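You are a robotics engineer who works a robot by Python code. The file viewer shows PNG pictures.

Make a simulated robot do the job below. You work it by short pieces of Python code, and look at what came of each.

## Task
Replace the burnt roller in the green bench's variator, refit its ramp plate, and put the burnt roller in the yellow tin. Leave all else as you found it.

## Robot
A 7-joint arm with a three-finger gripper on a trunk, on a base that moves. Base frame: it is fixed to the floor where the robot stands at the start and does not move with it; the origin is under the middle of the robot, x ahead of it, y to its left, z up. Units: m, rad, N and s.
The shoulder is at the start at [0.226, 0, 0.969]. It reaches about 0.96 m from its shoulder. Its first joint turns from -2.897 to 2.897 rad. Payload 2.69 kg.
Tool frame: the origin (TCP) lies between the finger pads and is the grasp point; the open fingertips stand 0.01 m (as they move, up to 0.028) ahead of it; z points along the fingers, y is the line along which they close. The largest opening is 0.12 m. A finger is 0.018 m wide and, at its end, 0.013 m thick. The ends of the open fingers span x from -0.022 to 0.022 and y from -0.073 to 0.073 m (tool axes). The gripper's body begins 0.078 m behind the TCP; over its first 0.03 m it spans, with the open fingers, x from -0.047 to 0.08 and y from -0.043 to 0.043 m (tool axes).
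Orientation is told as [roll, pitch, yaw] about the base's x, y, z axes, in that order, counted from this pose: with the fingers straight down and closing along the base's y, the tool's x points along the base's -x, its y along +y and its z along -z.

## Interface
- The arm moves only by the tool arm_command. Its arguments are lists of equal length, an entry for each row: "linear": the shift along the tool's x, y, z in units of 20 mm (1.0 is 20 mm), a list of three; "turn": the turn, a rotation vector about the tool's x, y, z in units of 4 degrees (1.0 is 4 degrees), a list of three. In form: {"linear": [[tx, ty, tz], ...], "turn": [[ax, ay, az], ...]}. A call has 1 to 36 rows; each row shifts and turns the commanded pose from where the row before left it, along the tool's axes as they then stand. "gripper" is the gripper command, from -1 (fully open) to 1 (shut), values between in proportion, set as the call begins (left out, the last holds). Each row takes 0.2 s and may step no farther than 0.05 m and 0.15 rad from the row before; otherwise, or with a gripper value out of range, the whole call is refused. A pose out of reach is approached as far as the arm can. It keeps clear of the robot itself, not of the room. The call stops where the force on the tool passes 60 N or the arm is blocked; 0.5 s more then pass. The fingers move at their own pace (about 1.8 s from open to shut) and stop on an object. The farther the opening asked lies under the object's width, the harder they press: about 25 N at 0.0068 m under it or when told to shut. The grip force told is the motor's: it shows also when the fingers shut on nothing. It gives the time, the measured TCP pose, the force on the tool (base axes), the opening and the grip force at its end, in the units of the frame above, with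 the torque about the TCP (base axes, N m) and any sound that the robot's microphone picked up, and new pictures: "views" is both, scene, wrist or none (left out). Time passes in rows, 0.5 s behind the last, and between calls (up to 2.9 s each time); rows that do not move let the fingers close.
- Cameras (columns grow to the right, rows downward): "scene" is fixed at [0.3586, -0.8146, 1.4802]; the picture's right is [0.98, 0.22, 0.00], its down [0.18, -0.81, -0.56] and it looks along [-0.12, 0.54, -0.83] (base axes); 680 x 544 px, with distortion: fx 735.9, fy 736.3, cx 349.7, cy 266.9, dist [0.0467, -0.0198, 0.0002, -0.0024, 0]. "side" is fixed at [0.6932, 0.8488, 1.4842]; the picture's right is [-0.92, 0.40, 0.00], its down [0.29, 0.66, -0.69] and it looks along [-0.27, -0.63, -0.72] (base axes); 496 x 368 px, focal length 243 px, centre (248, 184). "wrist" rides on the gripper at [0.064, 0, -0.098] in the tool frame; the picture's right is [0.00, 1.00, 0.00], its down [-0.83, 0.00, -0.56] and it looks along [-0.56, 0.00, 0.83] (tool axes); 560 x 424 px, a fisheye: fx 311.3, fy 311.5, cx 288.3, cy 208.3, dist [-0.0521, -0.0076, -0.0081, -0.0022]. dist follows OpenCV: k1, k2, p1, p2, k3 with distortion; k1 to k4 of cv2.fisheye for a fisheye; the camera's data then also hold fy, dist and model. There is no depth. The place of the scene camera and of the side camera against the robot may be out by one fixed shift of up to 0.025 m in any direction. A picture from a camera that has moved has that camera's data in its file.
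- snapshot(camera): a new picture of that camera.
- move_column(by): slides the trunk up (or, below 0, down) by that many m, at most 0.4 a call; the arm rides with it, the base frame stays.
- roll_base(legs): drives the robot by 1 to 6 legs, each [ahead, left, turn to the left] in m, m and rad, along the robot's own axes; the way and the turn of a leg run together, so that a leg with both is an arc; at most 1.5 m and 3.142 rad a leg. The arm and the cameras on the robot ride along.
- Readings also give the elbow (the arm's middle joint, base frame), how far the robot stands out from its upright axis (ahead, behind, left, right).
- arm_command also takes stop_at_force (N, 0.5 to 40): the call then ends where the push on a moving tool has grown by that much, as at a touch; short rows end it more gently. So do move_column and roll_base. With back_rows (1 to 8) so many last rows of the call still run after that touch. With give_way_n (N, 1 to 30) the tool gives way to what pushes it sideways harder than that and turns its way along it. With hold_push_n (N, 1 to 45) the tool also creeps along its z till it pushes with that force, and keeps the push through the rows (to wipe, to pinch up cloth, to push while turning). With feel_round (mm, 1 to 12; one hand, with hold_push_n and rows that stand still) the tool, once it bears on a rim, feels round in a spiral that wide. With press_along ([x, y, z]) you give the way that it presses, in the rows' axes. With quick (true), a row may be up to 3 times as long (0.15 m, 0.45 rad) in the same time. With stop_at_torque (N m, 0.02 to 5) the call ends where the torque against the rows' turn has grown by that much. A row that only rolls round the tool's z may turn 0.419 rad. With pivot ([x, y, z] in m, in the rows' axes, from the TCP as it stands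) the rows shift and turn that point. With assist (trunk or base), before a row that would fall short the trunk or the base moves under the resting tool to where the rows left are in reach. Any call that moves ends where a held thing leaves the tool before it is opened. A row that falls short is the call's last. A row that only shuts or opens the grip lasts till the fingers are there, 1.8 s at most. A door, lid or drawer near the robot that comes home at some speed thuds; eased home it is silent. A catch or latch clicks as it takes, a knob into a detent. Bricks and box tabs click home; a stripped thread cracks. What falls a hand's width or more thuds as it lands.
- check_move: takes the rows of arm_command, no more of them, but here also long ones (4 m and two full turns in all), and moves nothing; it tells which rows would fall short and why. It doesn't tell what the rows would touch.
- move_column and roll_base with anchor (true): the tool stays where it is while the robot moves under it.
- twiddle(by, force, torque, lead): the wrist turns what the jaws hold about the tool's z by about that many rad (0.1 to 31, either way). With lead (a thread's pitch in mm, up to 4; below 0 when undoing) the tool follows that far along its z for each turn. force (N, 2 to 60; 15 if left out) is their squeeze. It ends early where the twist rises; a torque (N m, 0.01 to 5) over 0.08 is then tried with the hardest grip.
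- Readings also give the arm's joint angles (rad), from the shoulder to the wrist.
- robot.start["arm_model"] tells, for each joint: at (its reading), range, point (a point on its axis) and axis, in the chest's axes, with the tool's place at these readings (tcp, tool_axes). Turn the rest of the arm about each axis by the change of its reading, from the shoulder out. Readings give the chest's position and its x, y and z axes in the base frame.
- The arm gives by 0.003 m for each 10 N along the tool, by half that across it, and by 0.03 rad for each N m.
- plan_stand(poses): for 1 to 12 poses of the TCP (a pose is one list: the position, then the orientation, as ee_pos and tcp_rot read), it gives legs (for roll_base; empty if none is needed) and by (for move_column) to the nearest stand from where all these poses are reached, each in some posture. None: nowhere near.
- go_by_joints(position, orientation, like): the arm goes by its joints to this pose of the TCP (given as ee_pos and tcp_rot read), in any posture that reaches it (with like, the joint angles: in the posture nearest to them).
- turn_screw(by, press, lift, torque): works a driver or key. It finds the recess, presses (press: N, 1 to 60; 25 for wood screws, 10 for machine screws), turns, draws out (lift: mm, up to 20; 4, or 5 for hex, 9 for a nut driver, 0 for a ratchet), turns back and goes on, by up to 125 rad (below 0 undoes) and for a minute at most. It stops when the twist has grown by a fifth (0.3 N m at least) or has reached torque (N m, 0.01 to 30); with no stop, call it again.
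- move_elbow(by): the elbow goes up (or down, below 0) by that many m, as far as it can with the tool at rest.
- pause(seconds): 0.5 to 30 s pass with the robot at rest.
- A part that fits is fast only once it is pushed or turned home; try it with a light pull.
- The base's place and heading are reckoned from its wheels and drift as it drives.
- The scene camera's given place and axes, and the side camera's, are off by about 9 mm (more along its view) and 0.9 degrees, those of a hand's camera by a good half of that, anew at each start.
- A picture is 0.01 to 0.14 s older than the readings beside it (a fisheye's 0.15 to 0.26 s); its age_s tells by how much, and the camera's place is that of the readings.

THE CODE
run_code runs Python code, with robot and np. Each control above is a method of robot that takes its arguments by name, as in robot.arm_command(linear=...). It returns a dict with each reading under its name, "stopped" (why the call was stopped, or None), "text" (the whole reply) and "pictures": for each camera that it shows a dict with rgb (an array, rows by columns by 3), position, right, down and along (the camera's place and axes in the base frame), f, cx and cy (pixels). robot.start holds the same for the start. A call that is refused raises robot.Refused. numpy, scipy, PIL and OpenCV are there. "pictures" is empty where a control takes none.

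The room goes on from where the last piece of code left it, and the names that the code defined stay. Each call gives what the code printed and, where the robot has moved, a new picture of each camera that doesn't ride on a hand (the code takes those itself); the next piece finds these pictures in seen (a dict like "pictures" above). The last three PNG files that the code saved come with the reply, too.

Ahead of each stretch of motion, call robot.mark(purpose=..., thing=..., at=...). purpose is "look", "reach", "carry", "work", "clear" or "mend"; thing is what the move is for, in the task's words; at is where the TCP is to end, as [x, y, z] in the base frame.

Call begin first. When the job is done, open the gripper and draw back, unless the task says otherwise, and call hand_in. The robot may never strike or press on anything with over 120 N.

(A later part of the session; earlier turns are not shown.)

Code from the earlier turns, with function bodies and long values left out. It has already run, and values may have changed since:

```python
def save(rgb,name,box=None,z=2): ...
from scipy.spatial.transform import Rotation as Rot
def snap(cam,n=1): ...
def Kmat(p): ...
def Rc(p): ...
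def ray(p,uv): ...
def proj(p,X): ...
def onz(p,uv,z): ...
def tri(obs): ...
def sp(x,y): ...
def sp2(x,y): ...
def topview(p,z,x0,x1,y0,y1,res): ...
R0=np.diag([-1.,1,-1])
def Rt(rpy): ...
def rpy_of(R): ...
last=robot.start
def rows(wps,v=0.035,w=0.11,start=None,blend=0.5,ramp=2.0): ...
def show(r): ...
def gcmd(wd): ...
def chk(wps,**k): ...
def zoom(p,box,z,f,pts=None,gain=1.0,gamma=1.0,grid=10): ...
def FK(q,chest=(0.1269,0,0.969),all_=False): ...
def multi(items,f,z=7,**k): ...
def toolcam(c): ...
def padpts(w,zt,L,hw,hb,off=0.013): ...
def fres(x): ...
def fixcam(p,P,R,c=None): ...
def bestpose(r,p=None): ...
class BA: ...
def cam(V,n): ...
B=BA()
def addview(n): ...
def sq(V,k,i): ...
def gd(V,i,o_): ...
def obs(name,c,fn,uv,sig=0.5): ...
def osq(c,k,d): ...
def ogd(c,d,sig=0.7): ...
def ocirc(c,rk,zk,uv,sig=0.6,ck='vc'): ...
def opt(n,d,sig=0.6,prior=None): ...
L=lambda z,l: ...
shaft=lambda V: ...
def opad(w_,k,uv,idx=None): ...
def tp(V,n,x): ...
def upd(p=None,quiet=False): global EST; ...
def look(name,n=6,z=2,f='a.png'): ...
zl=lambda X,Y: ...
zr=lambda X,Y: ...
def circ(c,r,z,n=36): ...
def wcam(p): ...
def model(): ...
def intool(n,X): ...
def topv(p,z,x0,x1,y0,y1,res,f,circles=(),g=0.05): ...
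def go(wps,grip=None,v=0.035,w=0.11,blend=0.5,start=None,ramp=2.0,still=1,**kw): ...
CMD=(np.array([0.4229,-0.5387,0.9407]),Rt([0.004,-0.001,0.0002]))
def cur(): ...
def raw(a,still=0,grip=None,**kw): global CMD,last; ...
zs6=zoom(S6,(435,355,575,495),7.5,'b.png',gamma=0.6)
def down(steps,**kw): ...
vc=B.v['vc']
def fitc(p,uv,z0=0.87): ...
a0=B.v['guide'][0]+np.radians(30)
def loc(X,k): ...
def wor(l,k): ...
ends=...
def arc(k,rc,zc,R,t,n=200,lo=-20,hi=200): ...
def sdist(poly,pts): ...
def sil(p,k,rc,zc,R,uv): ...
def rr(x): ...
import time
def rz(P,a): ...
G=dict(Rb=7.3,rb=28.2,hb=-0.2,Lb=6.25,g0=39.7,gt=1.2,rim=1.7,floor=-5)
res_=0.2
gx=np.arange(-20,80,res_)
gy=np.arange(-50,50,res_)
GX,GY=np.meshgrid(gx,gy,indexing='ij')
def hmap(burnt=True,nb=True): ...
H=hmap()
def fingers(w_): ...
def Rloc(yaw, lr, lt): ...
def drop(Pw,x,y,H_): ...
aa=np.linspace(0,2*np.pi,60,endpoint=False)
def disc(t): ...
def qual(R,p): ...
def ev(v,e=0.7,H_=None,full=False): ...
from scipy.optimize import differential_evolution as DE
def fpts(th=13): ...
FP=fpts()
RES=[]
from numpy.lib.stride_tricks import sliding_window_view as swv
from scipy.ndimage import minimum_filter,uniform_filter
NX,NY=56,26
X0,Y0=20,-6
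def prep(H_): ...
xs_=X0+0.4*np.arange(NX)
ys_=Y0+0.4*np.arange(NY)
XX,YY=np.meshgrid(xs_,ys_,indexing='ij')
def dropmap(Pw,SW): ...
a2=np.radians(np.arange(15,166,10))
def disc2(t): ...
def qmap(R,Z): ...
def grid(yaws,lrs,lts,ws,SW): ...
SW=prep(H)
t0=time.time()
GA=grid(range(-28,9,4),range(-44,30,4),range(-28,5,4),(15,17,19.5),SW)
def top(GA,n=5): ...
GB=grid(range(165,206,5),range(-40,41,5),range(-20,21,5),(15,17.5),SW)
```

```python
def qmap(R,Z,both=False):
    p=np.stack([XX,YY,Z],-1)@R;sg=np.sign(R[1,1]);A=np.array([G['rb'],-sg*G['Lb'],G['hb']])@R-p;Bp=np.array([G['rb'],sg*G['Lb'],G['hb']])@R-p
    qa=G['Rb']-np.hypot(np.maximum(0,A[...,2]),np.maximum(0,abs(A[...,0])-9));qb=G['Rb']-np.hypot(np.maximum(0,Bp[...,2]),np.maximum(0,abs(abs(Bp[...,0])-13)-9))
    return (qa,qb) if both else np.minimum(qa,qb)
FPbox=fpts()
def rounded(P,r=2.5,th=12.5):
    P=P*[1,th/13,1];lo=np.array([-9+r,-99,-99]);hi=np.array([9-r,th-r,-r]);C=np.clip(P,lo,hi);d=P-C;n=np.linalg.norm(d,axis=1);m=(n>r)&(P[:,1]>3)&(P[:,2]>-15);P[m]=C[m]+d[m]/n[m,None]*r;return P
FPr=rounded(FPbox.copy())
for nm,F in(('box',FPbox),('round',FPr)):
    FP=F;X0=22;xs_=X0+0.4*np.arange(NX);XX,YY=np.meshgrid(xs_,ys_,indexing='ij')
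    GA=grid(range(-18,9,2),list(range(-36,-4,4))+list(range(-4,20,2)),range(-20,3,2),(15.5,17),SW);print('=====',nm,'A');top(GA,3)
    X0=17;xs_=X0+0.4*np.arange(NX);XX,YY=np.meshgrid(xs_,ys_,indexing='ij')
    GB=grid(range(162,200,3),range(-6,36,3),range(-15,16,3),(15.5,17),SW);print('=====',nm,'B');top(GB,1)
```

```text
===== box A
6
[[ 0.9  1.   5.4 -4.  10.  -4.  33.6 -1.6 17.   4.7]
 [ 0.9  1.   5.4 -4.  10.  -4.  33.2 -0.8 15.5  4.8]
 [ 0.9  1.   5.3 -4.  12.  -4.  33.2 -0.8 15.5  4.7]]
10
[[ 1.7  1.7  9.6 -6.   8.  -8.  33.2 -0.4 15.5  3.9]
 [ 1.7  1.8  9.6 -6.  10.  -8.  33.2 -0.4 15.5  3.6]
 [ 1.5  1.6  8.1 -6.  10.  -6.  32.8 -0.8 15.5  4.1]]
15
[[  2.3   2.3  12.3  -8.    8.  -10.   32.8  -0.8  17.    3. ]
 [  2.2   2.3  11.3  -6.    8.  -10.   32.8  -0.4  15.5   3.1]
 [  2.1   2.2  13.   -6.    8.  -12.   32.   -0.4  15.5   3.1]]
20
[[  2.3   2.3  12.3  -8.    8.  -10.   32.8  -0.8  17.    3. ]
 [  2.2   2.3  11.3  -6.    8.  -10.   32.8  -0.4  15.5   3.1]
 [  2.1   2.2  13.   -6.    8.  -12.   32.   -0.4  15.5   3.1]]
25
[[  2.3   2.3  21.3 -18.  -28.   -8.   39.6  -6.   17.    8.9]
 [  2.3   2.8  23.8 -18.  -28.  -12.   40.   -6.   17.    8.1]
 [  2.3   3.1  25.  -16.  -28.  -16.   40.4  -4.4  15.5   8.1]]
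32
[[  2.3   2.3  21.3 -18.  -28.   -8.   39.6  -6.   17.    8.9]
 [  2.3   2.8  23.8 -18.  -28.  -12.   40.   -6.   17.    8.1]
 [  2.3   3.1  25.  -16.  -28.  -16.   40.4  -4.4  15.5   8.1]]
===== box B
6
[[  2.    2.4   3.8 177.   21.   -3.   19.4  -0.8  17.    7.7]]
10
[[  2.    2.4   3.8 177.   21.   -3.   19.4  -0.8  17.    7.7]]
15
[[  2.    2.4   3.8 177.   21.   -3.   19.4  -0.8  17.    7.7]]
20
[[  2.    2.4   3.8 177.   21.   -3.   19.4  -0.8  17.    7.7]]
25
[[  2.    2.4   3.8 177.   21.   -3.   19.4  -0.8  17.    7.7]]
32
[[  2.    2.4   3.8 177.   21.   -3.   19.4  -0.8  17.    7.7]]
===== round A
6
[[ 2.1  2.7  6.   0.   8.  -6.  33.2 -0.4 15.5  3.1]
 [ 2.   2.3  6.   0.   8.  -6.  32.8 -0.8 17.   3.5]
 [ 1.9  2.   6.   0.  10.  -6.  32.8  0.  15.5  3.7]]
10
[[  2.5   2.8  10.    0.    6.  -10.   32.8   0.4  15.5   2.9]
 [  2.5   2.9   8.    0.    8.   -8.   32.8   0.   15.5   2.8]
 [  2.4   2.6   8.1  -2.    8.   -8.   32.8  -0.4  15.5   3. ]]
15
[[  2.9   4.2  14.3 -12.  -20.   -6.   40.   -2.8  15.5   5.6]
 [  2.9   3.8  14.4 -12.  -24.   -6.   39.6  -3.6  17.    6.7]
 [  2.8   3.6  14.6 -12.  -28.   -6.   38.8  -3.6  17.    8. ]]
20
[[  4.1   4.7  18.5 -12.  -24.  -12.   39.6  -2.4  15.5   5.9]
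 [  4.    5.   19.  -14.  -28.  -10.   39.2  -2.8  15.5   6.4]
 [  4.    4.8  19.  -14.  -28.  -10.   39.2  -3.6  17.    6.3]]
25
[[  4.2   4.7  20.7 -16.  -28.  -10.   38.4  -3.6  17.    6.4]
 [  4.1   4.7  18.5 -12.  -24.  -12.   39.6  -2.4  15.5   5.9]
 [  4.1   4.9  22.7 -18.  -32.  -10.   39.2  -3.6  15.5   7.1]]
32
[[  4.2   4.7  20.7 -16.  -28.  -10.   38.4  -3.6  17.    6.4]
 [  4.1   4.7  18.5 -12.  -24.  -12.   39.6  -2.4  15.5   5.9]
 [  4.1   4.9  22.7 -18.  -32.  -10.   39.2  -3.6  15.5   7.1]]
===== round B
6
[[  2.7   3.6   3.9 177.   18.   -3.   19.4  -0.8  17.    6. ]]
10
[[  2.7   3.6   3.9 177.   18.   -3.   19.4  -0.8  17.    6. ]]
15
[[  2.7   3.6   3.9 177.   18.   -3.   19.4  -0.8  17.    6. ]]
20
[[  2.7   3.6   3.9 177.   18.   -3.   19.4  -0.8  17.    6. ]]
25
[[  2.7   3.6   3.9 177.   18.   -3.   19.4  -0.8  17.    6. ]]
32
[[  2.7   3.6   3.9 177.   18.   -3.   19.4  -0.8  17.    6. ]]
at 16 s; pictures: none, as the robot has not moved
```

```python
SWn=prep(hmap(burnt=False))
def grid(yaws,lrs,lts,ws,SW):
    out=[];Fc=fingers(11.8)
    for yaw in yaws:
        for lr in lrs:
            for lt in lts:
                R=Rloc(yaw,lr,lt);mis=np.degrees(np.arccos(min(1,abs(R[1,1]))));Pc=Fc@R.T;Zc=dropmap(Pc[Pc[:,2]<26],SWn)
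                for w_ in ws:
                    Pw=fingers(w_)@R.T;Z=np.maximum(Zc,dropmap(Pw[Pw[:,2]<26],SW));Q=np.maximum(qmap(R,Z),-2);S=0.6*minimum_filter(Q,5,mode='nearest')+0.4*uniform_filter(Q,7,mode='nearest');k=np.unravel_index(S.argmax(),S.shape)
                    out.append([S[k],Q[k],mis,yaw,lr,lt,xs_[k[0]],ys_[k[1]],w_,Z[k]])
    return np.array(out)
X0=12;xs_=X0+0.4*np.arange(NX);XX,YY=np.meshgrid(xs_,ys_,indexing='ij')
for nm,F in(('box',FPbox),('round',FPr)):
    FP=F
    GB=grid(range(172,196,2),range(10,36,2),range(-20,7,2),(16,17.5),SW);print('=====',nm,'B');top(GB,3)
```

```text
===== box B
6
[[  1.    1.2   4.  184.   16.    0.   20.8  -2.   17.5   8.2]
 [  0.9   1.    6.  186.   16.    0.   20.4  -1.2  16.    8.4]
 [  0.9   1.    6.  186.   16.    0.   20.4  -2.   17.5   8.4]]
10
[[  1.    1.2   4.  184.   16.    0.   20.8  -2.   17.5   8.2]
 [  0.9   1.    6.  186.   16.    0.   20.4  -1.2  16.    8.4]
 [  0.9   1.    6.  186.   16.    0.   20.4  -2.   17.5   8.4]]
15
[[  1.    1.2   4.  184.   16.    0.   20.8  -2.   17.5   8.2]
 [  0.9   1.    6.  186.   16.    0.   20.4  -1.2  16.    8.4]
 [  0.9   1.    6.  186.   16.    0.   20.4  -2.   17.5   8.4]]
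20
[[  1.    1.2   4.  184.   16.    0.   20.8  -2.   17.5   8.2]
 [  0.9   1.    6.  186.   16.    0.   20.4  -1.2  16.    8.4]
 [  0.9   1.    6.  186.   16.    0.   20.4  -2.   17.5   8.4]]
25
[[  1.    1.2   4.  184.   16.    0.   20.8  -2.   17.5   8.2]
 [  0.9   1.    6.  186.   16.    0.   20.4  -1.2  16.    8.4]
 [  0.9   1.    6.  186.   16.    0.   20.4  -2.   17.5   8.4]]
32
[[  1.    1.2   4.  184.   16.    0.   20.8  -2.   17.5   8.2]
 [  0.9   1.    6.  186.   16.    0.   20.4  -1.2  16.    8.4]
 [  0.9   1.    6.  186.   16.    0.   20.4  -2.   17.5   8.4]]
===== round B
6
[[  2.    2.7   4.  184.   18.    0.   19.6  -1.6  17.5   7. ]
 [  2.    2.5   6.  186.   20.    2.   19.6  -1.2  16.    7.6]
 [  2.    2.4   4.  184.   16.    0.   20.   -1.6  17.5   7. ]]
10
[[  2.    2.7   4.  184.   18.    0.   19.6  -1.6  17.5   7. ]
 [  2.    2.5   6.  186.   20.    2.   19.6  -1.2  16.    7.6]
 [  2.    2.4   4.  184.   16.    0.   20.   -1.6  17.5   7. ]]
15
[[  2.    2.7   4.  184.   18.    0.   19.6  -1.6  17.5   7. ]
 [  2.    2.5   6.  186.   20.    2.   19.6  -1.2  16.    7.6]
 [  2.    2.4   4.  184.   16.    0.   20.   -1.6  17.5   7. ]]
20
[[  2.    2.7   4.  184.   18.    0.   19.6  -1.6  17.5   7. ]
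 [  2.    2.5   6.  186.   20.    2.   19.6  -1.2  16.    7.6]
 [  2.    2.4   4.  184.   16.    0.   20.   -1.6  17.5   7. ]]
25
[[  2.    2.7   4.  184.   18.    0.   19.6  -1.6  17.5   7. ]
 [  2.    2.5   6.  186.   20.    2.   19.6  -1.2  16.    7.6]
 [  2.    2.4   4.  184.   16.    0.   20.   -1.6  17.5   7. ]]
32
[[  2.    2.7   4.  184.   18.    0.   19.6  -1.6  17.5   7. ]
 [  2.    2.5   6.  186.   20.    2.   19.6  -1.2  16.    7.6]
 [  2.    2.4   4.  184.   16.    0.   20.   -1.6  17.5   7. ]]
at 16 s; pictures: none, as the robot has not moved
```

```python
X0=24;xs_=X0+0.4*np.arange(NX);XX,YY=np.meshgrid(xs_,ys_,indexing='ij')
FP=FPbox
GA=grid(range(-18,5,1),range(-2,16,1),range(-20,-3,1),(16,17.5,19),SW);top(GA,6)
def pm(yaw,lr,lt,w_,x0=29.5,x1=36.5):
    R=Rloc(yaw,lr,lt);Pc=fingers(11.8)@R.T;Pw=fingers(w_)@R.T
    Z=np.maximum(dropmap(Pc[Pc[:,2]<26],SWn),dropmap(Pw[Pw[:,2]<26],SW));qa,qb=qmap(R,Z,True);print(yaw,lr,lt,w_)
    js=range(6,23);print('     ',' '.join('%4.1f'%ys_[j] for j in js))
    for i in np.where((xs_>x0)&(xs_<x1))[0]: print('%5.1f'%xs_[i],' '.join('%4.1f'%max(-9,min(qa[i,j],qb[i,j])) for j in js))
pm(-8,8,-10,17);ev([-8,8,-10,32.8,-0.8,17],full=True)
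```

```text
6
[[ 0.7  1.   5.4 -4.  10.  -4.  33.6 -1.6 17.5  4.7]
 [ 0.7  1.   4.8 -3.  10.  -4.  34.  -1.6 17.5  4.6]
 [ 0.7  1.1  5.4 -4.  11.  -4.  33.6 -0.8 16.   4.6]
 [ 0.7  0.9  5.6 -3.   8.  -5.  34.  -1.6 17.5  4.8]
 [ 0.7  1.   5.6 -3.   8.  -5.  34.4 -0.8 16.   4.7]
 [ 0.7  1.   4.8 -3.  10.  -4.  34.  -2.4 19.   4.6]]
10
[[ 1.5  1.8  9.6 -6.   9.  -8.  32.8 -0.8 16.   3.7]
 [ 1.5  1.7  9.6 -6.   8.  -8.  32.8 -0.8 16.   3.9]
 [ 1.4  1.5  9.5 -7.   9.  -7.  32.8 -0.8 16.   4.1]
 [ 1.4  1.6  8.8 -6.   9.  -7.  32.8 -0.8 16.   4. ]
 [ 1.4  1.5  9.7 -6.   7.  -8.  32.8 -0.8 16.   4.1]
 [ 1.3  1.4  9.5 -7.   8.  -7.  32.8 -0.8 16.   4.3]]
15
[[  2.1   2.3  12.6  -7.    7.  -11.   32.8  -0.8  16.    3. ]
 [  2.    2.2  12.7  -7.    6.  -11.   32.8  -0.8  16.    3.2]
 [  2.    2.5  12.2  -6.    7.  -11.   32.8  -0.4  16.    2.9]
 [  2.    2.3  13.2  -8.    6.  -11.   32.8  -0.8  16.    3.1]
 [  1.9   2.3  12.2  -6.    6.  -11.   32.4  -0.8  16.    3.1]
 [  1.9   2.1  11.8  -7.    7.  -10.   32.8  -0.8  16.    3.3]]
20
[[  2.1   2.3  12.6  -7.    7.  -11.   32.8  -0.8  16.    3. ]
 [  2.    2.2  12.7  -7.    6.  -11.   32.8  -0.8  16.    3.2]
 [  2.    2.5  12.2  -6.    7.  -11.   32.8  -0.4  16.    2.9]
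 [  2.    2.3  13.2  -8.    6.  -11.   32.8  -0.8  16.    3.1]
 [  1.9   2.3  12.2  -6.    6.  -11.   32.4  -0.8  16.    3.1]
 [  1.9   2.1  11.8  -7.    7.  -10.   32.8  -0.8  16.    3.3]]
25
[[  2.1   2.3  12.6  -7.    7.  -11.   32.8  -0.8  16.    3. ]
 [  2.    2.2  12.7  -7.    6.  -11.   32.8  -0.8  16.    3.2]
 [  2.    2.5  12.2  -6.    7.  -11.   32.8  -0.4  16.    2.9]
 [  2.    2.3  13.2  -8.    6.  -11.   32.8  -0.8  16.    3.1]
 [  1.9   2.3  12.2  -6.    6.  -11.   32.4  -0.8  16.    3.1]
 [  1.9   2.1  11.8  -7.    7.  -10.   32.8  -0.8  16.    3.3]]
32
[[  2.1   2.3  12.6  -7.    7.  -11.   32.8  -0.8  16.    3. ]
 [  2.    2.2  12.7  -7.    6.  -11.   32.8  -0.8  16.    3.2]
 [  2.    2.5  12.2  -6.    7.  -11.   32.8  -0.4  16.    2.9]
 [  2.    2.3  13.2  -8.    6.  -11.   32.8  -0.8  16.    3.1]
 [  1.9   2.3  12.2  -6.    6.  -11.   32.4  -0.8  16.    3.1]
 [  1.9   2.1  11.8  -7.    7.  -10.   32.8  -0.8  16.    3.3]]
-8 8 -10 17
      -3.6 -3.2 -2.8 -2.4 -2.0 -1.6 -1.2 -0.8 -0.4  0.0  0.4  0.8  1.2  1.6  2.0  2.4  2.8
 29.6 -5.9 -5.9 -5.9 -5.8 -5.7 -5.6 -5.6 -5.4 -9.0 -9.0 -9.0 -9.0 -9.0 -9.0 -9.0 -9.0 -9.0
 30.0 -5.8 -5.8 -5.7 -5.7 -5.7 -5.6 -5.3 -5.3 -9.0 -9.0 -9.0 -9.0 -9.0 -9.0 -9.0 -9.0 -9.0
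 30.4 -5.7 -5.7 -5.6 -5.7 -5.5 -5.5 -5.3 -5.3 -4.8 -9.0 -9.0 -9.0 -9.0 -9.0 -9.0 -9.0 -9.0
 30.8 -5.6 -5.6 -5.6 -5.6 -5.5 -5.4 -5.1 -4.9 -4.8 -9.0 -9.0 -9.0 -9.0 -9.0 -9.0 -9.0 -9.0
 31.2 -5.6 -5.6 -5.6 -5.6 -5.5 -5.2 -5.1 -4.9  2.1  2.1 -9.0 -9.0 -9.0 -9.0 -9.0 -9.0 -9.0
 31.6 -5.6 -5.6 -5.5 -5.4 -5.3 -5.2 -5.1  2.0  2.1  2.1  2.2 -9.0 -9.0 -9.0 -9.0 -9.0 -9.0
 32.0 -5.6 -5.4 -5.5 -5.4 -5.3  1.8  1.9  1.9  2.0  2.1  2.2 -9.0 -9.0 -9.0 -9.0 -9.0 -9.0
 32.4 -5.5 -5.5 -5.5  1.1  1.8  1.8  1.9  2.0  2.1  2.1  2.2  2.3 -9.0 -9.0 -9.0 -9.0 -9.0
 32.8 -5.5  0.1  0.1  1.2  1.7  1.8  1.9  1.9  2.0  2.1  2.1  2.2 -9.0 -9.0 -9.0 -9.0 -9.0
 33.2 -0.6 -0.5  0.1  1.2  1.9  1.9  2.0  2.1  2.1  2.2  2.3  2.3 -0.9 -9.0 -9.0 -9.0 -9.0
 33.6 -1.6 -1.5 -0.5  1.0  1.0  1.9  1.9  2.0  2.1  2.2  1.4  0.1 -1.1 -9.0 -9.0 -9.0 -9.0
 34.0 -1.6 -1.6 -1.5 -1.4 -0.4  1.0  1.9  2.0  2.0 -3.0 -2.9 -1.5 -1.3 -2.0 -9.0 -9.0 -9.0
 34.4 -1.7 -1.6 -1.6 -1.5 -1.4 -0.4 -0.3 -0.3 -5.9 -5.9 -3.0 -1.5 -1.5 -2.0 -4.4 -9.0 -9.0
 34.8 -1.8 -1.7 -1.6 -1.5 -1.5 -1.4 -8.6 -8.5 -7.4 -8.4 -8.4 -2.9 -6.1 -7.4 -6.0 -9.0 -9.0
 35.2 -1.8 -1.7 -1.7 -1.6 -8.7 -8.7 -8.6 -8.5 -8.6 -8.5 -8.4 -8.6 -8.6 -8.5 -8.4 -8.4 -9.0
 35.6 -1.9 -1.8 -1.7 -8.9 -8.8 -8.7 -8.8 -8.7 -8.6 -8.8 -8.7 -8.7 -8.6 -8.6 -8.6 -8.6 -9.0
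 36.0 -1.9 -1.9 -1.8 -8.9 -8.9 -8.9 -8.8 -8.7 -8.9 -8.9 -8.8 -8.8 -8.8 -8.8 -8.8 -8.7 -8.7
 36.4 -2.0 -1.9 -1.8 -8.8 -8.9 -8.8 -8.9 -8.8 -8.9 -8.9 -8.9 -8.8 -8.8 -8.9 -8.9 -8.8 -8.8
    3.0 [19.2 21.4  8.9] [4.4 2. ]
    3.0 [19.9 22.1  8.9] [4.4 2.1]
    2.8 [49.5  4.9  1.7] [4.3 2.1]
    3.3 [19.4 21.   8.8] [4.3 1.9]
    3.0 [19.7 21.5  8.9] [4.3 1.9]
at 16 s; pictures: none, as the robot has not moved
```

```python
ZW=0.8643;ZT=0.0278
def Rw(o_): return Rot.from_euler('z',a0+np.pi).as_matrix()@Rloc(*o_)
def tgt(x,y,h,o_):
    R=Rw(o_);return wor([x/1000,y/1000,ZW+h/1000],3)[0]-R@[0,0,ZT],R
OA=(-7,7,-11)
T=tgt(32.7,-0.6,50,OA);print(T[0],rpy_of(T[1]))
up=(CMD[0]+[0,0,0.035],[0,0,0])
wp=[([0.505,-0.19,0.95],[0,0,0.6]),([0.46,-0.38,0.965],[0,0,2.2]),T]
chk([up]+wp+[tgt(32.7,-0.6,3,OA)],w=0.2,v=0.05)
a=rows(wp,0.035,0.135,start=(up[0],Rt(up[1])),blend=1.2);print(len(a['linear']),np.linalg.norm(a['turn'],axis=1).max()*np.radians(4))
if 'every row' in robot.check_move(**rows([up]+wp,w=0.2,v=0.05))['text'] and len(a['linear'])<=35:
    robot.mark(purpose='clear',thing='ramp plate',at=up[0].tolist())
    b=rows([up],0.02,ramp=1);raw(dict(linear=[[0,0,0]]+b['linear'],turn=[[0,0,0]]+b['turn']),grip=0.044)
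    W8=look('8',f='c.png')
    robot.mark(purpose='reach',thing='burnt roller',at=tgt(32.7,-0.6,3,OA)[0].tolist())
    go(wp,grip=0.017,v=0.035,w=0.135,blend=1.2)
    W9=look('9',n=10)
    z9=zoom(W9,(190,20,410,240),5,'b.png',gamma=0.8)
```

```text
[ 0.3931 -0.5598  0.9414] [ 0.1769  0.1439 -2.4842]
every row is in reach
31 0.1310640407539709
{'stopped': None, 'time': 18.0, 'ee_pos': [0.5189, -0.1225, 0.8862], 'tcp_rot': [0.0, 0.002, 0.0], 'wrist_force': [0.3, 0.4, 0.7], 'torque': [-0.01, -0.02, -0.01], 'gripper_width': 0.0434, 'finger_force': 0.1, 'joint angles': [-0.824, 1.798, 1.18, 2.318, 1.134, 1.689, 1.576], 'elbow': [0.4862, 0.2311, 1.0646], 'chest position': [0.1269, -0.0001, 0.9688]}
CMD [ 0.5207 -0.1228  0.886 ] [-0.  0. -0.]
fk/ee/cam [ 0.5202 -0.1228  0.8852] [ 0.5189 -0.1225  0.8862] [ 0.5196 -0.123   0.8856] [-0.0012  0.0028 -0.0004] [0.    0.002 0.   ] [ 0.0008  0.002  -0.0005]
EST [ 0.5196 -0.1228  0.8856] [-0.0001  0.0023 -0.0003]
31 rows
{'stopped': None, 'time': 24.5, 'ee_pos': [0.3937, -0.5608, 0.9415], 'tcp_rot': [0.174, 0.143, -2.486], 'wrist_force': [-0.5, -0.4, -1.0], 'torque': [0.02, 0.01, 0.0], 'gripper_width': 0.016, 'finger_force': 0.2, 'joint angles': [0.607, 1.991, 1.524, 1.403, 1.384, 1.733, -2.656], 'elbow': [0.475, -0.218, 1.1193], 'chest position': [0.1251, -0.0007, 0.969]}
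CMD [ 0.3931 -0.5598  0.9414] [ 0.1769  0.1439 -2.4842]
fk/ee/cam [ 0.3927 -0.5605  0.9416] [ 0.3937 -0.5608  0.9415] [ 0.3936 -0.5608  0.9414] [ 0.1739  0.145  -2.4857] [ 0.174  0.143 -2.486] [ 0.1759  0.1424 -2.4851]
EST [ 0.3933 -0.5607  0.9415] [ 0.1746  0.1435 -2.4856]
at 25 s; pictures: scene, side, c.png, a.png, b.png
```

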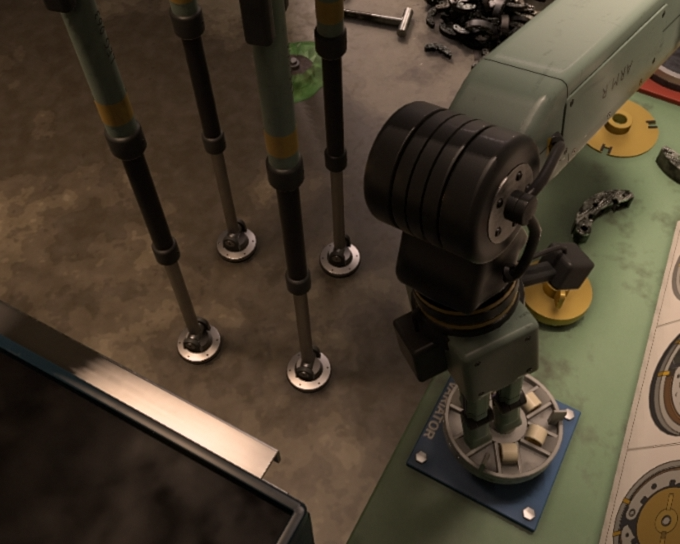

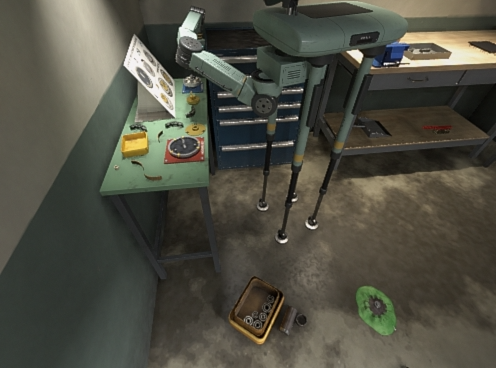

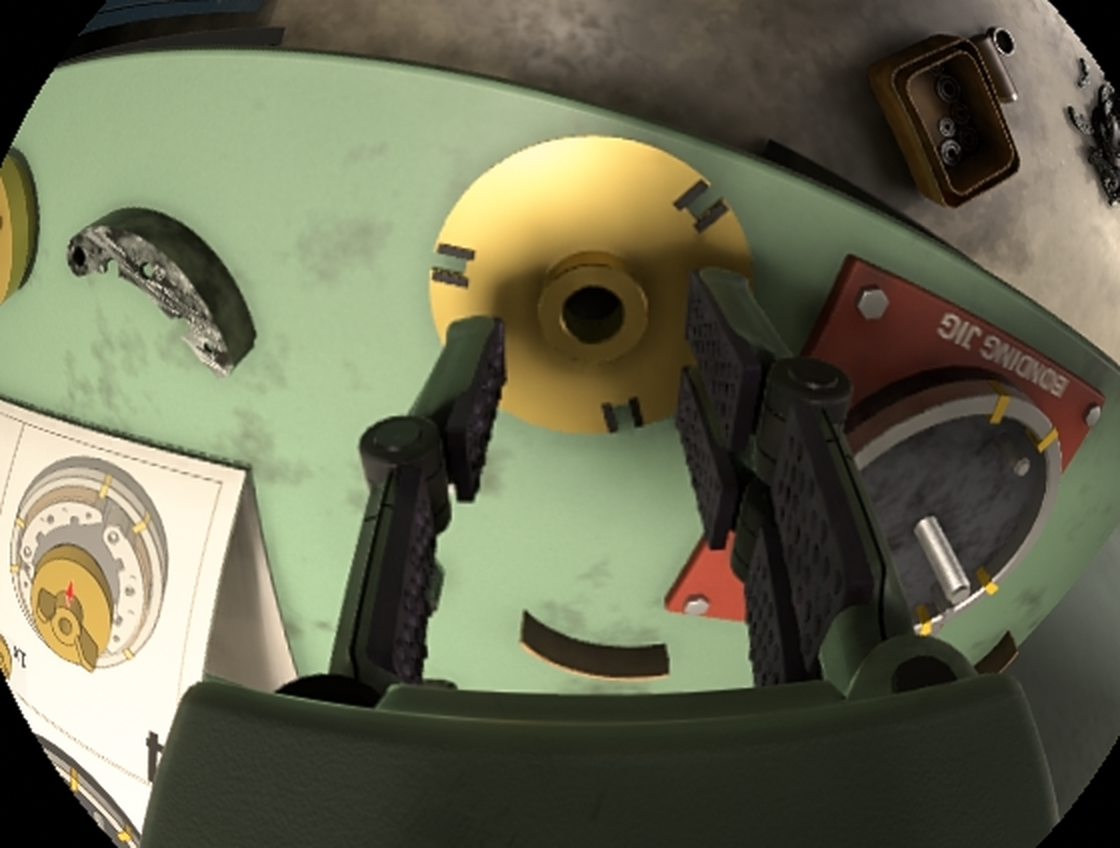

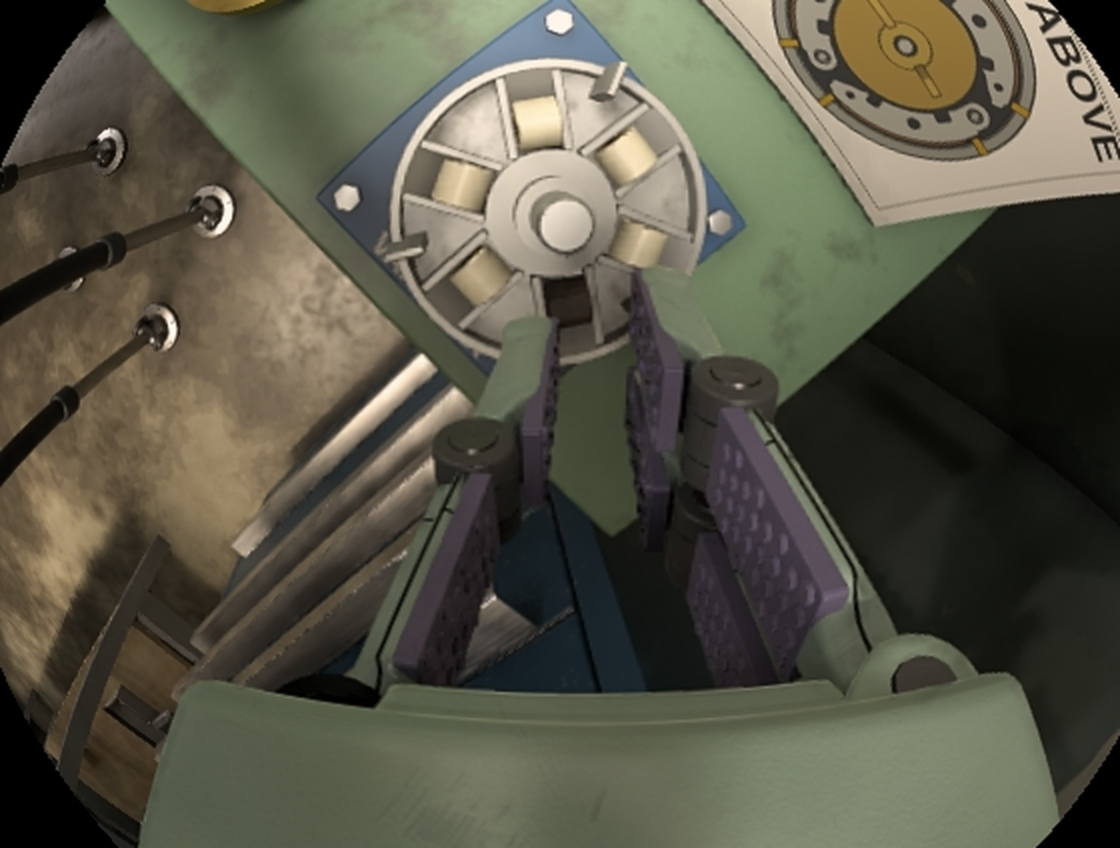

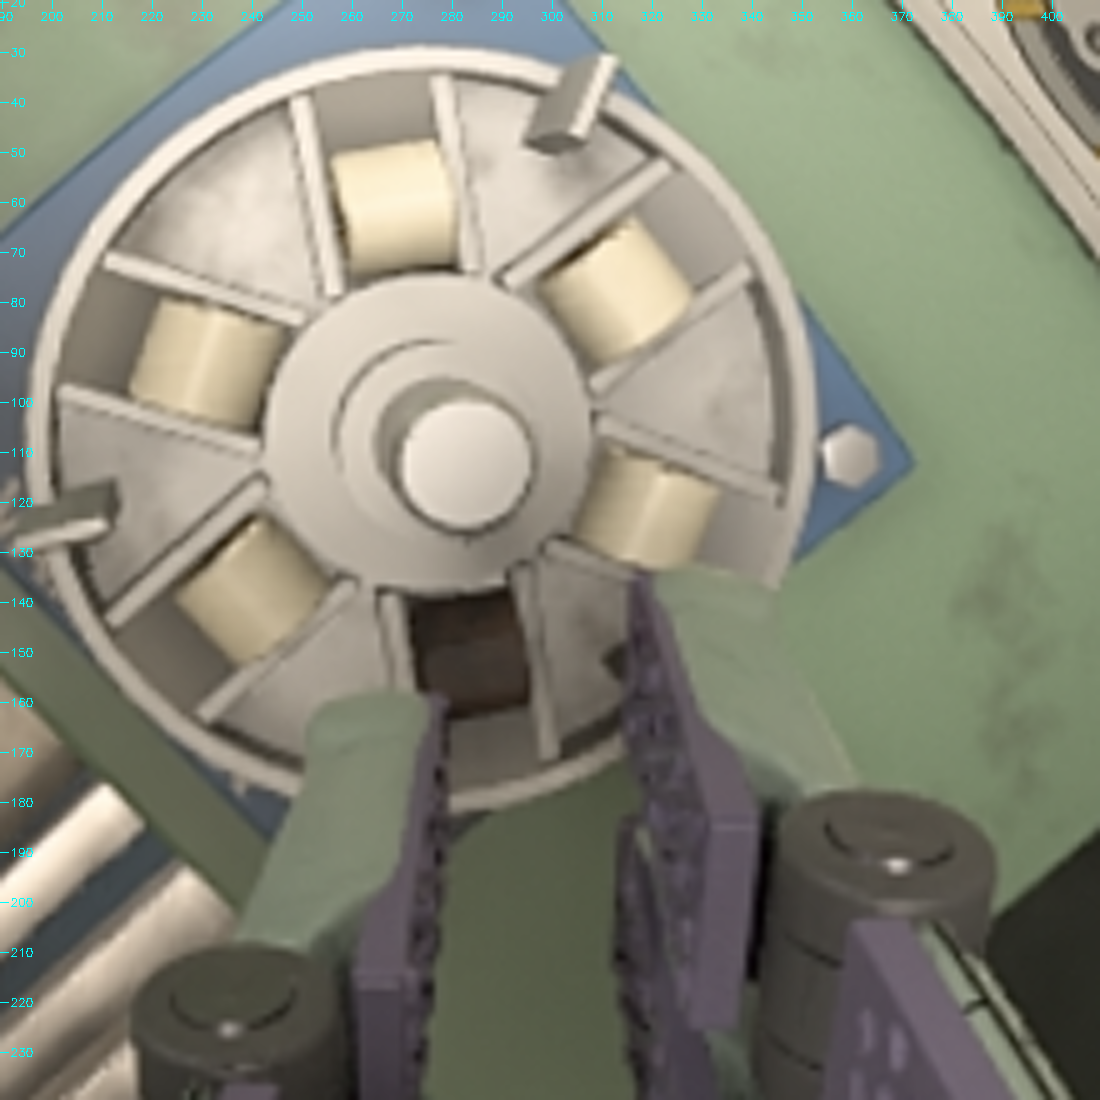

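```python
def model2():
    V=B.v;P=[circ(vc,0.0498,ZW+.0017),circ(vc,0.0208,ZW+.0002,18),circ(vc,0.012,ZW+.0092,12),circ(vc,0.0074,V['shaft'][1],12),[sq(V,'bolt',i) for i in range(4)],[gd(V,i,j) for i in range(3) for j in(0,1)]]
    for k in range(6):
        for sg in(-1,1):
            P.append(arc(k,0.029,ZW+.0009,0.008,sg*0.0065,9,0,180) if k!=3 else arc(k,G['rb']/1e3,ZW+G['hb']/1e3,G['Rb']/1e3,sg*G['Lb']/1e3,9,0,180));P.append(wor([0.045,sg*0.0087,ZW],k))
    return np.concatenate(P)
z9b=zoom(W9,(150,0,380,200),5,'a.png',gamma=1.2,gain=0.95,pts=proj(wcam(W9),model2()))
z9c=zoom(W9,(255,120,335,220),11,'b.png',gamma=0.5,grid=5)
multi([(W9,(225,145,305,265)),(W9,(300,120,380,280))],'c.png',z=6,gamma=0.7)
```

```text
at 25 s; pictures: a.png, b.png, c.png
```

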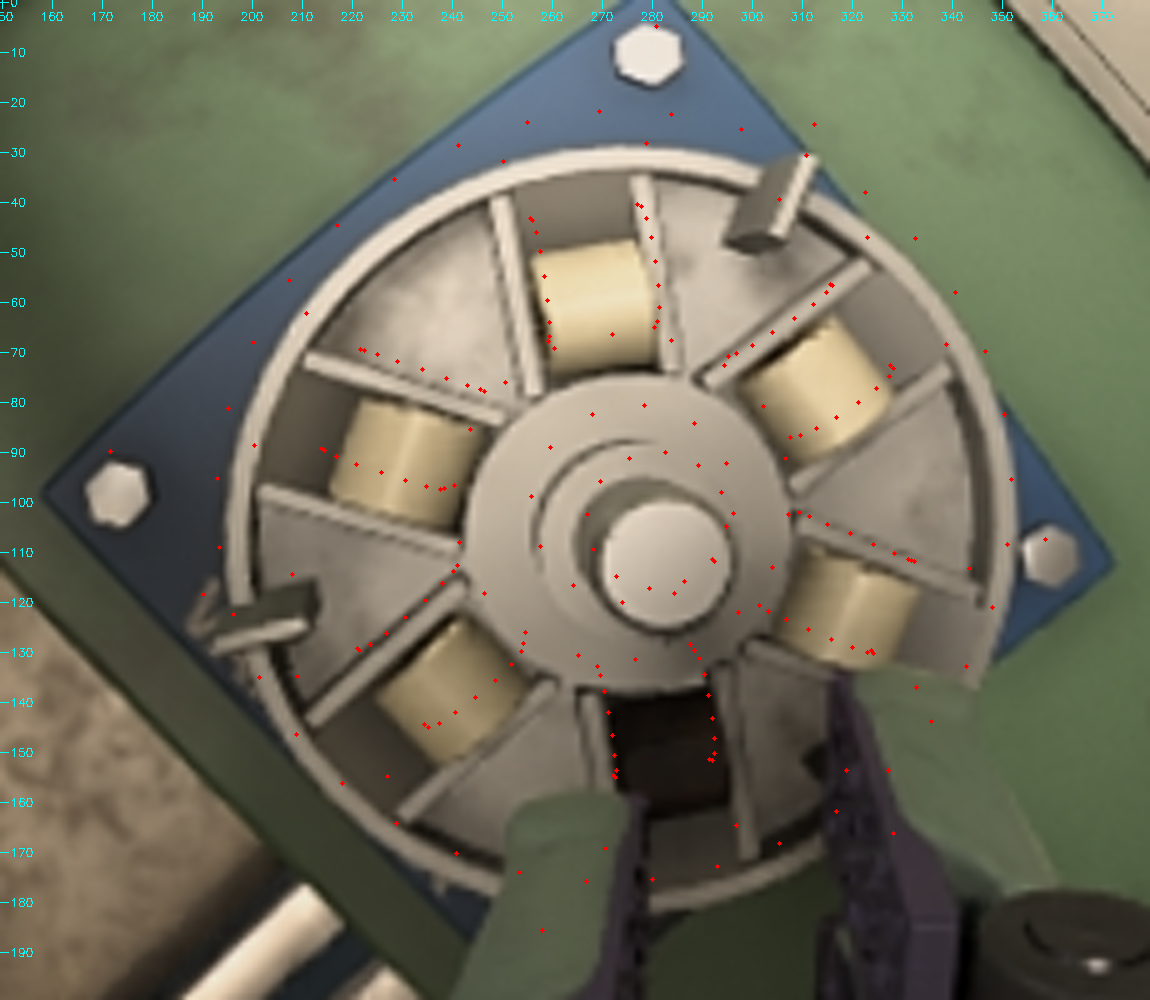

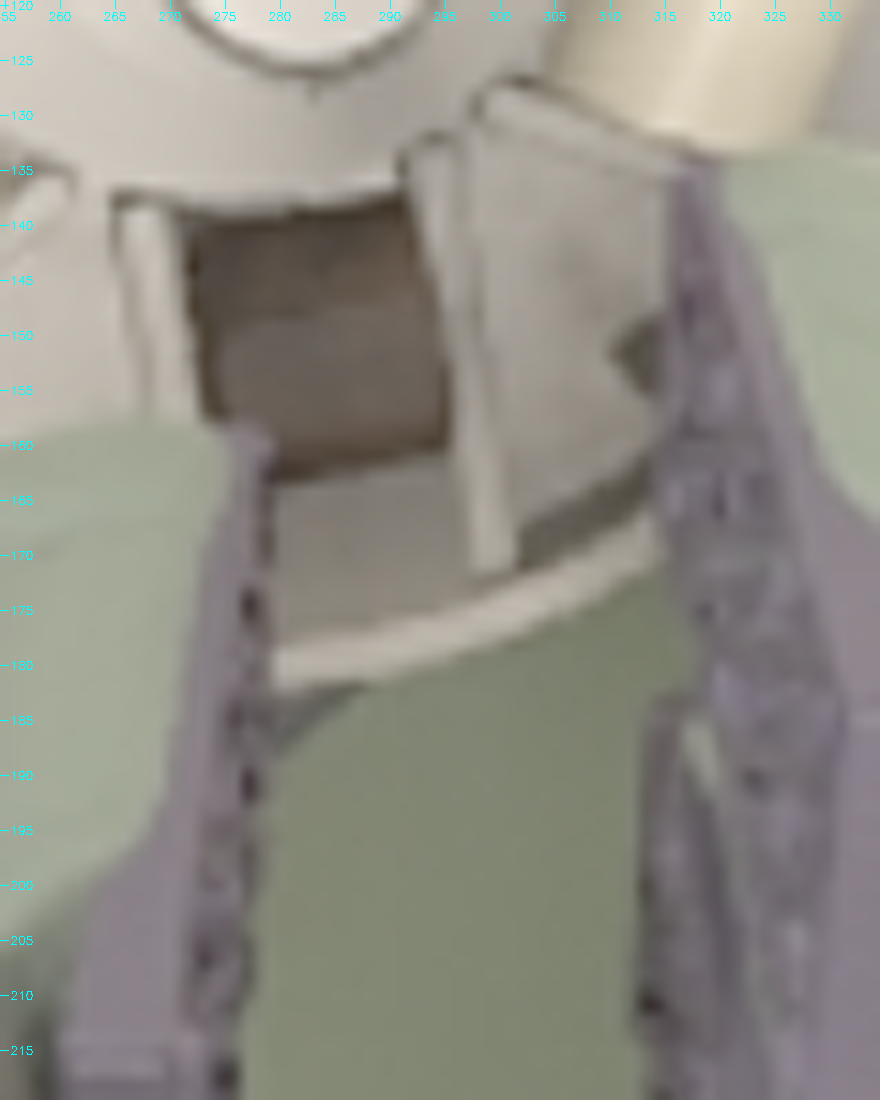

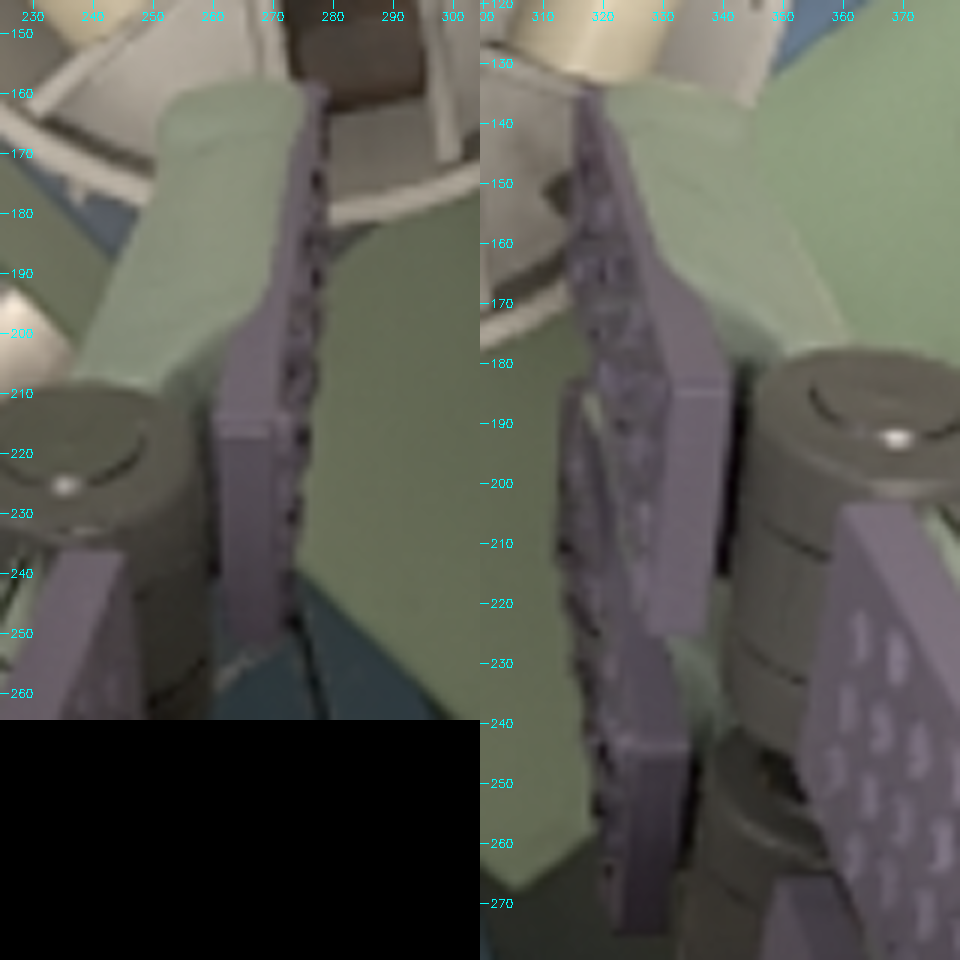

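```python
addview('9');addview('8')
osq('9','bolt',{1:z9b(118,495),2:z9b(649,54),3:z9b(1052,556)});osq('9','base',{1:z9b(41,494),3:z9b(1116,563)})
obs('shaft','9',shaft,z9b(665,563),0.3)
ogd('9',{(0,0):z9b(778,236),(0,1):z9b(812,158),(1,0):z9b(305,624),(1,1):z9b(214,646)})
for n,v in dict(rimr=0.0498,rimz=0.866,bossr=0.0208,bossz=0.8645,shr=0.012,shb=0.8645,sht=0.8735).items(): B.add(n,[v])
B.add('wall',[0.045,0.0087,0.8643]);B.add('rol',[0.029,0.8652,0.008,0.013]);B.add('rolo',np.zeros(6),np.full(6,.0003))
def worV(V,l,k):
    l=np.atleast_2d(l);a=V['guide'][0]+np.pi/6+k*np.pi/3; return np.c_[V['vc']+np.outer(l[:,0],[np.cos(a),np.sin(a)])+np.outer(l[:,1],[-np.sin(a),np.cos(a)]),l[:,2]]
def owall(c,d,z,sig=0.6): obs('wall',c,lambda V:[worV(V,V['wall']*[1,sg,1],k)[0] for k,sg in d],[z(*u) for u in d.values()],sig)
owall('S',ends,zs6)
owall('9',{(0,1):(499,198),(0,-1):(641,178),(1,1):(260,491),(1,-1):(307,360),(2,1):(405,816),(2,-1):(311,721),(3,1):(750,856),(4,1):(976,592),(5,1):(866,264),(5,-1):(946,370)},z9b)
ocirc('S','rimr','rimz',L(zs6,[(460,82),(640,120),(800,215),(905,350),(960,560),(900,760),(740,885),(560,922),(230,775),(110,610),(72,420),(130,245)]),0.7)
ocirc('9','rimr','rimz',L(z9,[(440,46),(300,70),(170,148),(70,270),(27,430),(75,640),(180,745),(280,792),(490,808),(590,780),(790,555),(817,430),(780,255),(680,130)]),0.7)
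ocirc('S','bossr','bossz',L(zs6,[(330,470),(370,365),(450,324),(650,385),(692,500),(660,600),(590,655),(440,645),(360,570)]))
ocirc('9','bossr','bossz',L(z9,[(430,272),(320,310),(264,430),(310,540),(430,593),(550,535),(592,420),(540,312)]))
ocirc('S','shr','shb',L(zs6,[(406,480),(430,545),(480,583),(530,592),(580,575)]));ocirc('9','shr','shb',L(z9,[(333,430),(360,366),(430,339)]))
def arcV(V,k,rc,zc,R,t,n=80):
    a=np.radians(np.linspace(5,175,n)); return worV(V,np.c_[rc+R*np.cos(a),np.full(n,t),zc+R*np.sin(a)],k)
def silV(V,p,k,rc,zc,R,uv):
    A=worV(V,[rc,0,zc],k)[0]; ax=worV(V,[rc,1,zc],k)[0]-A; d=ray(p,uv); n=np.cross(d,ax); n/=np.linalg.norm(n,axis=1)[:,None]
    return (np.abs(n@(A-p['position']))-R)*p['f']/np.linalg.norm(A-p['position'])
B.add('z16',[0.0278],[.001]);B.add('dw16',[0,0],[.001,.002])
zl=lambda X,Y:(225+X/6-.5,145+Y/6-.5); zr=lambda X,Y:(300+(X-480)/6-.5,120+Y/6-.5)
opad(0.016,'16',L(zl,[(328,90),(326,280),(282,430),(283,648)])+L(zr,[(577,88),(568,300),(672,392),(650,632),(564,382),(557,555),(618,745),(615,935)]))
opt('shoe',{'8':(38,128)},0.8);opt('jb1',{'8':(436.5,151.5)},0.6);opt('jb2',{'8':(348,302.5)},0.8)
opt('f1',{'9':(106,105)},1.2);opt('f2',{'9':(54.5,75)},1.2);opt('f4',{'9':(78.5,163.5),'S':(199,342)},1.2)
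NM=['wc','sc','vc','bolt','base','shaft','hubr','hubt','hubb','plr','guide','z16','z48','z120','dw120','dw48','dw16','p4','p5','p6','p8','p9','rimr','rimz','bossr','bossz','shr','shb','wall','pad']
t0=time.time();B.solve(NM);print(time.time()-t0)
print(intool('4',np.r_[B.v['vc'],B.v['hubb']]))
```

```text
wc [  7.7  -3.8 -11.2   1.2  -3.   -4.1] +- [0.6 0.2 1.  1.6 1.3 1.1]
sc [-15.5  16.5 -16.  -10.5   3.3  -2.7] +- [1.4 1.6 2.1 2.  1.9 2.1]
vc [ 421.5 -539.6] +- [0.5 0.5]
bolt [ 50.  831.6] +- [0.2 1.2]
base [ 59.4 827.4] +- [0.2 1.3]
shaft [  8.  895.2] +- [10.   1.2]
hubr [14.8] +- [0.1]
hubt [891.5] +- [1.2]
hubb [879.8] +- [1.2]
plr [48.3] +- [0.2]
guide [244.6  39.6  49.9 884.7] +- [2.1 0.2 0.2 1.2]
pad [47.   9.1  8.6 13. ] +- [0.4 0.1 0.1 0.1]
z120 [9.9] +- [0.4]
dw120 [1.3 2.8] +- [0.5 0.5]
z48 [27.9] +- [0.5]
dw48 [0.8 2.4] +- [0.2 0.2]
p4 [ 0.6 -0.3 -0.5 -0.1 -0.3  0.3] +- [0.5 0.5 0.5 1.1 1.2 1.1]
p5 [-0.8 -0.8 -1.  -0.3  0.1  0.1] +- [0.5 0.5 0.7 1.2 1.2 1.1]
p6 [-0.3 -0.8  1.7 -0.3  0.  -0.2] +- [0.6 0.7 1.2 1.2 1.2 1.1]
p9 [  0.5   2.4   0.1   0.5  -0.2 -23.5] +- [0.7 0.7 0.5 1.2 1.1 2.1]
p8 [ 0.   0.4 -2.4  0.1  0.   0.5] +- [0.5 0.7 1.3 1.2 1.2 1.2]
rimr [49.6] +- [0.2]
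rimz [869.3] +- [1.3]
bossr [20.5] +- [0.1]
bossz [866.8] +- [1.3]
shr [12.1] +- [0.3]
shb [867.1] +- [1.7]
wall [ 45.    8.7 866.8] +- [0.2 0.1 1.2]
z16 [27.6] +- [0.5]
dw16 [0.6 2.1] +- [0.2 0.2]
{'bolt@S': 0.4, 'base@S': 0.8, 'shaft@S': 0.9, 'shaft@1': 1.4, 'hubt@S': 1.1, 'hubb@S': 0.4, 'plt@S': 0.7, 'gd@S': 0.8, 'bolt@1': 0.3, 'base@1': 0.7, 'hubt@1': 0.9, 'hubb@1': 0.6, 'plt@1': 1.0, 'gd@1': 0.8, 'bolt@0': 0.4, 'base@0': 0.7, 'hubb@0': 0.7, 'hubt@0': 0.8, 'plt@0': 0.5, 'nut@S': 0.2, 'nut@0': 0.1, 'nut@1': 0.1, 'shoe@S': 0.5, 'shoe@0': 0.6, 'shoe@1': 0.3, 'f1@S': 0.2, 'f1@0': 0.3, 'f2@S': 0.3, 'f2@0': 0.2, 'f3@S': 0.0, 'f3@0': 0.1, 'feet': 0.1, 'pad120': 0.6, 'pad60': 0.8, 'tip0@S': 1.0, 'tip1@S': 1.4, 'bolt@2': 0.3, 'base@2': 0.7, 'shaft@2': 0.7, 'hubt@2': 0.7, 'hubb@2': 0.8, 'plt@2': 0.8, 'gd@2': 1.1, 'nut@2': 0.5, 'pad48': 0.4, 'bolt@3': 0.4, 'base@3': 0.4, 'shaft@3': 0.5, 'hubt@3': 1.0, 'hubb@3': 1.1, 'plt@3': 1.0, 'gd@3': 0.4, 'bolt@4': 0.4, 'base@4': 0.6, 'shaft@4': 0.3, 'gd@4': 0.5, 'bolt@5': 0.4, 'base@5': 0.6, 'shoe@6': 1.4, 'jb1@S': 0.7, 'jb1@6': 0.4, 'jb2@1': 0.1, 'jb2@6': 0.7, 'bolt@9': 0.5, 'base@9': 0.7, 'shaft@9': 0.2, 'gd@9': 0.4, 'wall@S': 0.7, 'wall@9': 0.5, 'rimz@S': 0.7, 'rimz@9': 1.1, 'bossz@S': 0.8, 'bossz@9': 0.7, 'shb@S': 0.2, 'shb@9': 0.4, 'pad16': 0.9, 'shoe@8': 1.1, 'jb1@8': 0.4, 'jb2@8': 0.7, 'f1@9': 0.4, 'f2@9': 0.8, 'f4@9': 0.0, 'f4@S': 0.0}
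8.704930305480957
[0.0017 0.0004 0.0276]
at 25 s; pictures: none, as the robot has not moved
```

```python
A_=snap('wrist',4);print(np.abs(A_['f32']/A_['f32'].mean()-W9['f32']/W9['f32'].mean()).mean())
def settle():
    global last
    last=robot.pause(seconds=0.5);show(last)
settle();W10=look('10',n=10,f=None);print(np.abs(W10['f32']/W10['f32'].mean()-W9['f32']/W9['f32'].mean()).mean())
def sync():
    global vc,a0,ZW
    vc=B.v['vc'];a0=B.v['guide'][0]+np.pi/6;ZW=B.v['wall'][2]
sync()
z10=zoom(W10,(150,0,380,200),5,'a.png',gamma=1.0,gain=0.95,pts=proj(wcam(W10),model2()))
z10c=zoom(W10,(255,115,335,195),13,'b.png',gamma=0.5,grid=5)
```

```text
0.004820685609806352
{'stopped': None, 'time': 25.0, 'ee_pos': [0.394, -0.5606, 0.9415], 'tcp_rot': [0.177, 0.143, -2.485], 'wrist_force': [0.6, 0.0, 0.6], 'torque': [0.0, -0.01, -0.01], 'gripper_width': 0.016, 'finger_force': 0.0, 'joint angles': [0.604, 1.991, 1.522, 1.407, 1.384, 1.731, -2.656], 'elbow': [0.4743, -0.2146, 1.1152], 'chest position': [0.1251, -0.0007, 0.969]}
  >> mean force: [0.11, -0.07, -0.14]
fk/ee/cam [ 0.3926 -0.5601  0.9417] [ 0.394  -0.5606  0.9415] [ 0.3938 -0.5607  0.9415] [ 0.175   0.1431 -2.4874] [ 0.177  0.143 -2.485] [ 0.1777  0.1412 -2.4871]
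EST [ 0.3935 -0.5605  0.9416] [ 0.1766  0.1424 -2.4865]
0.11470310230017447
at 25 s; pictures: scene, side, a.png, b.png
```

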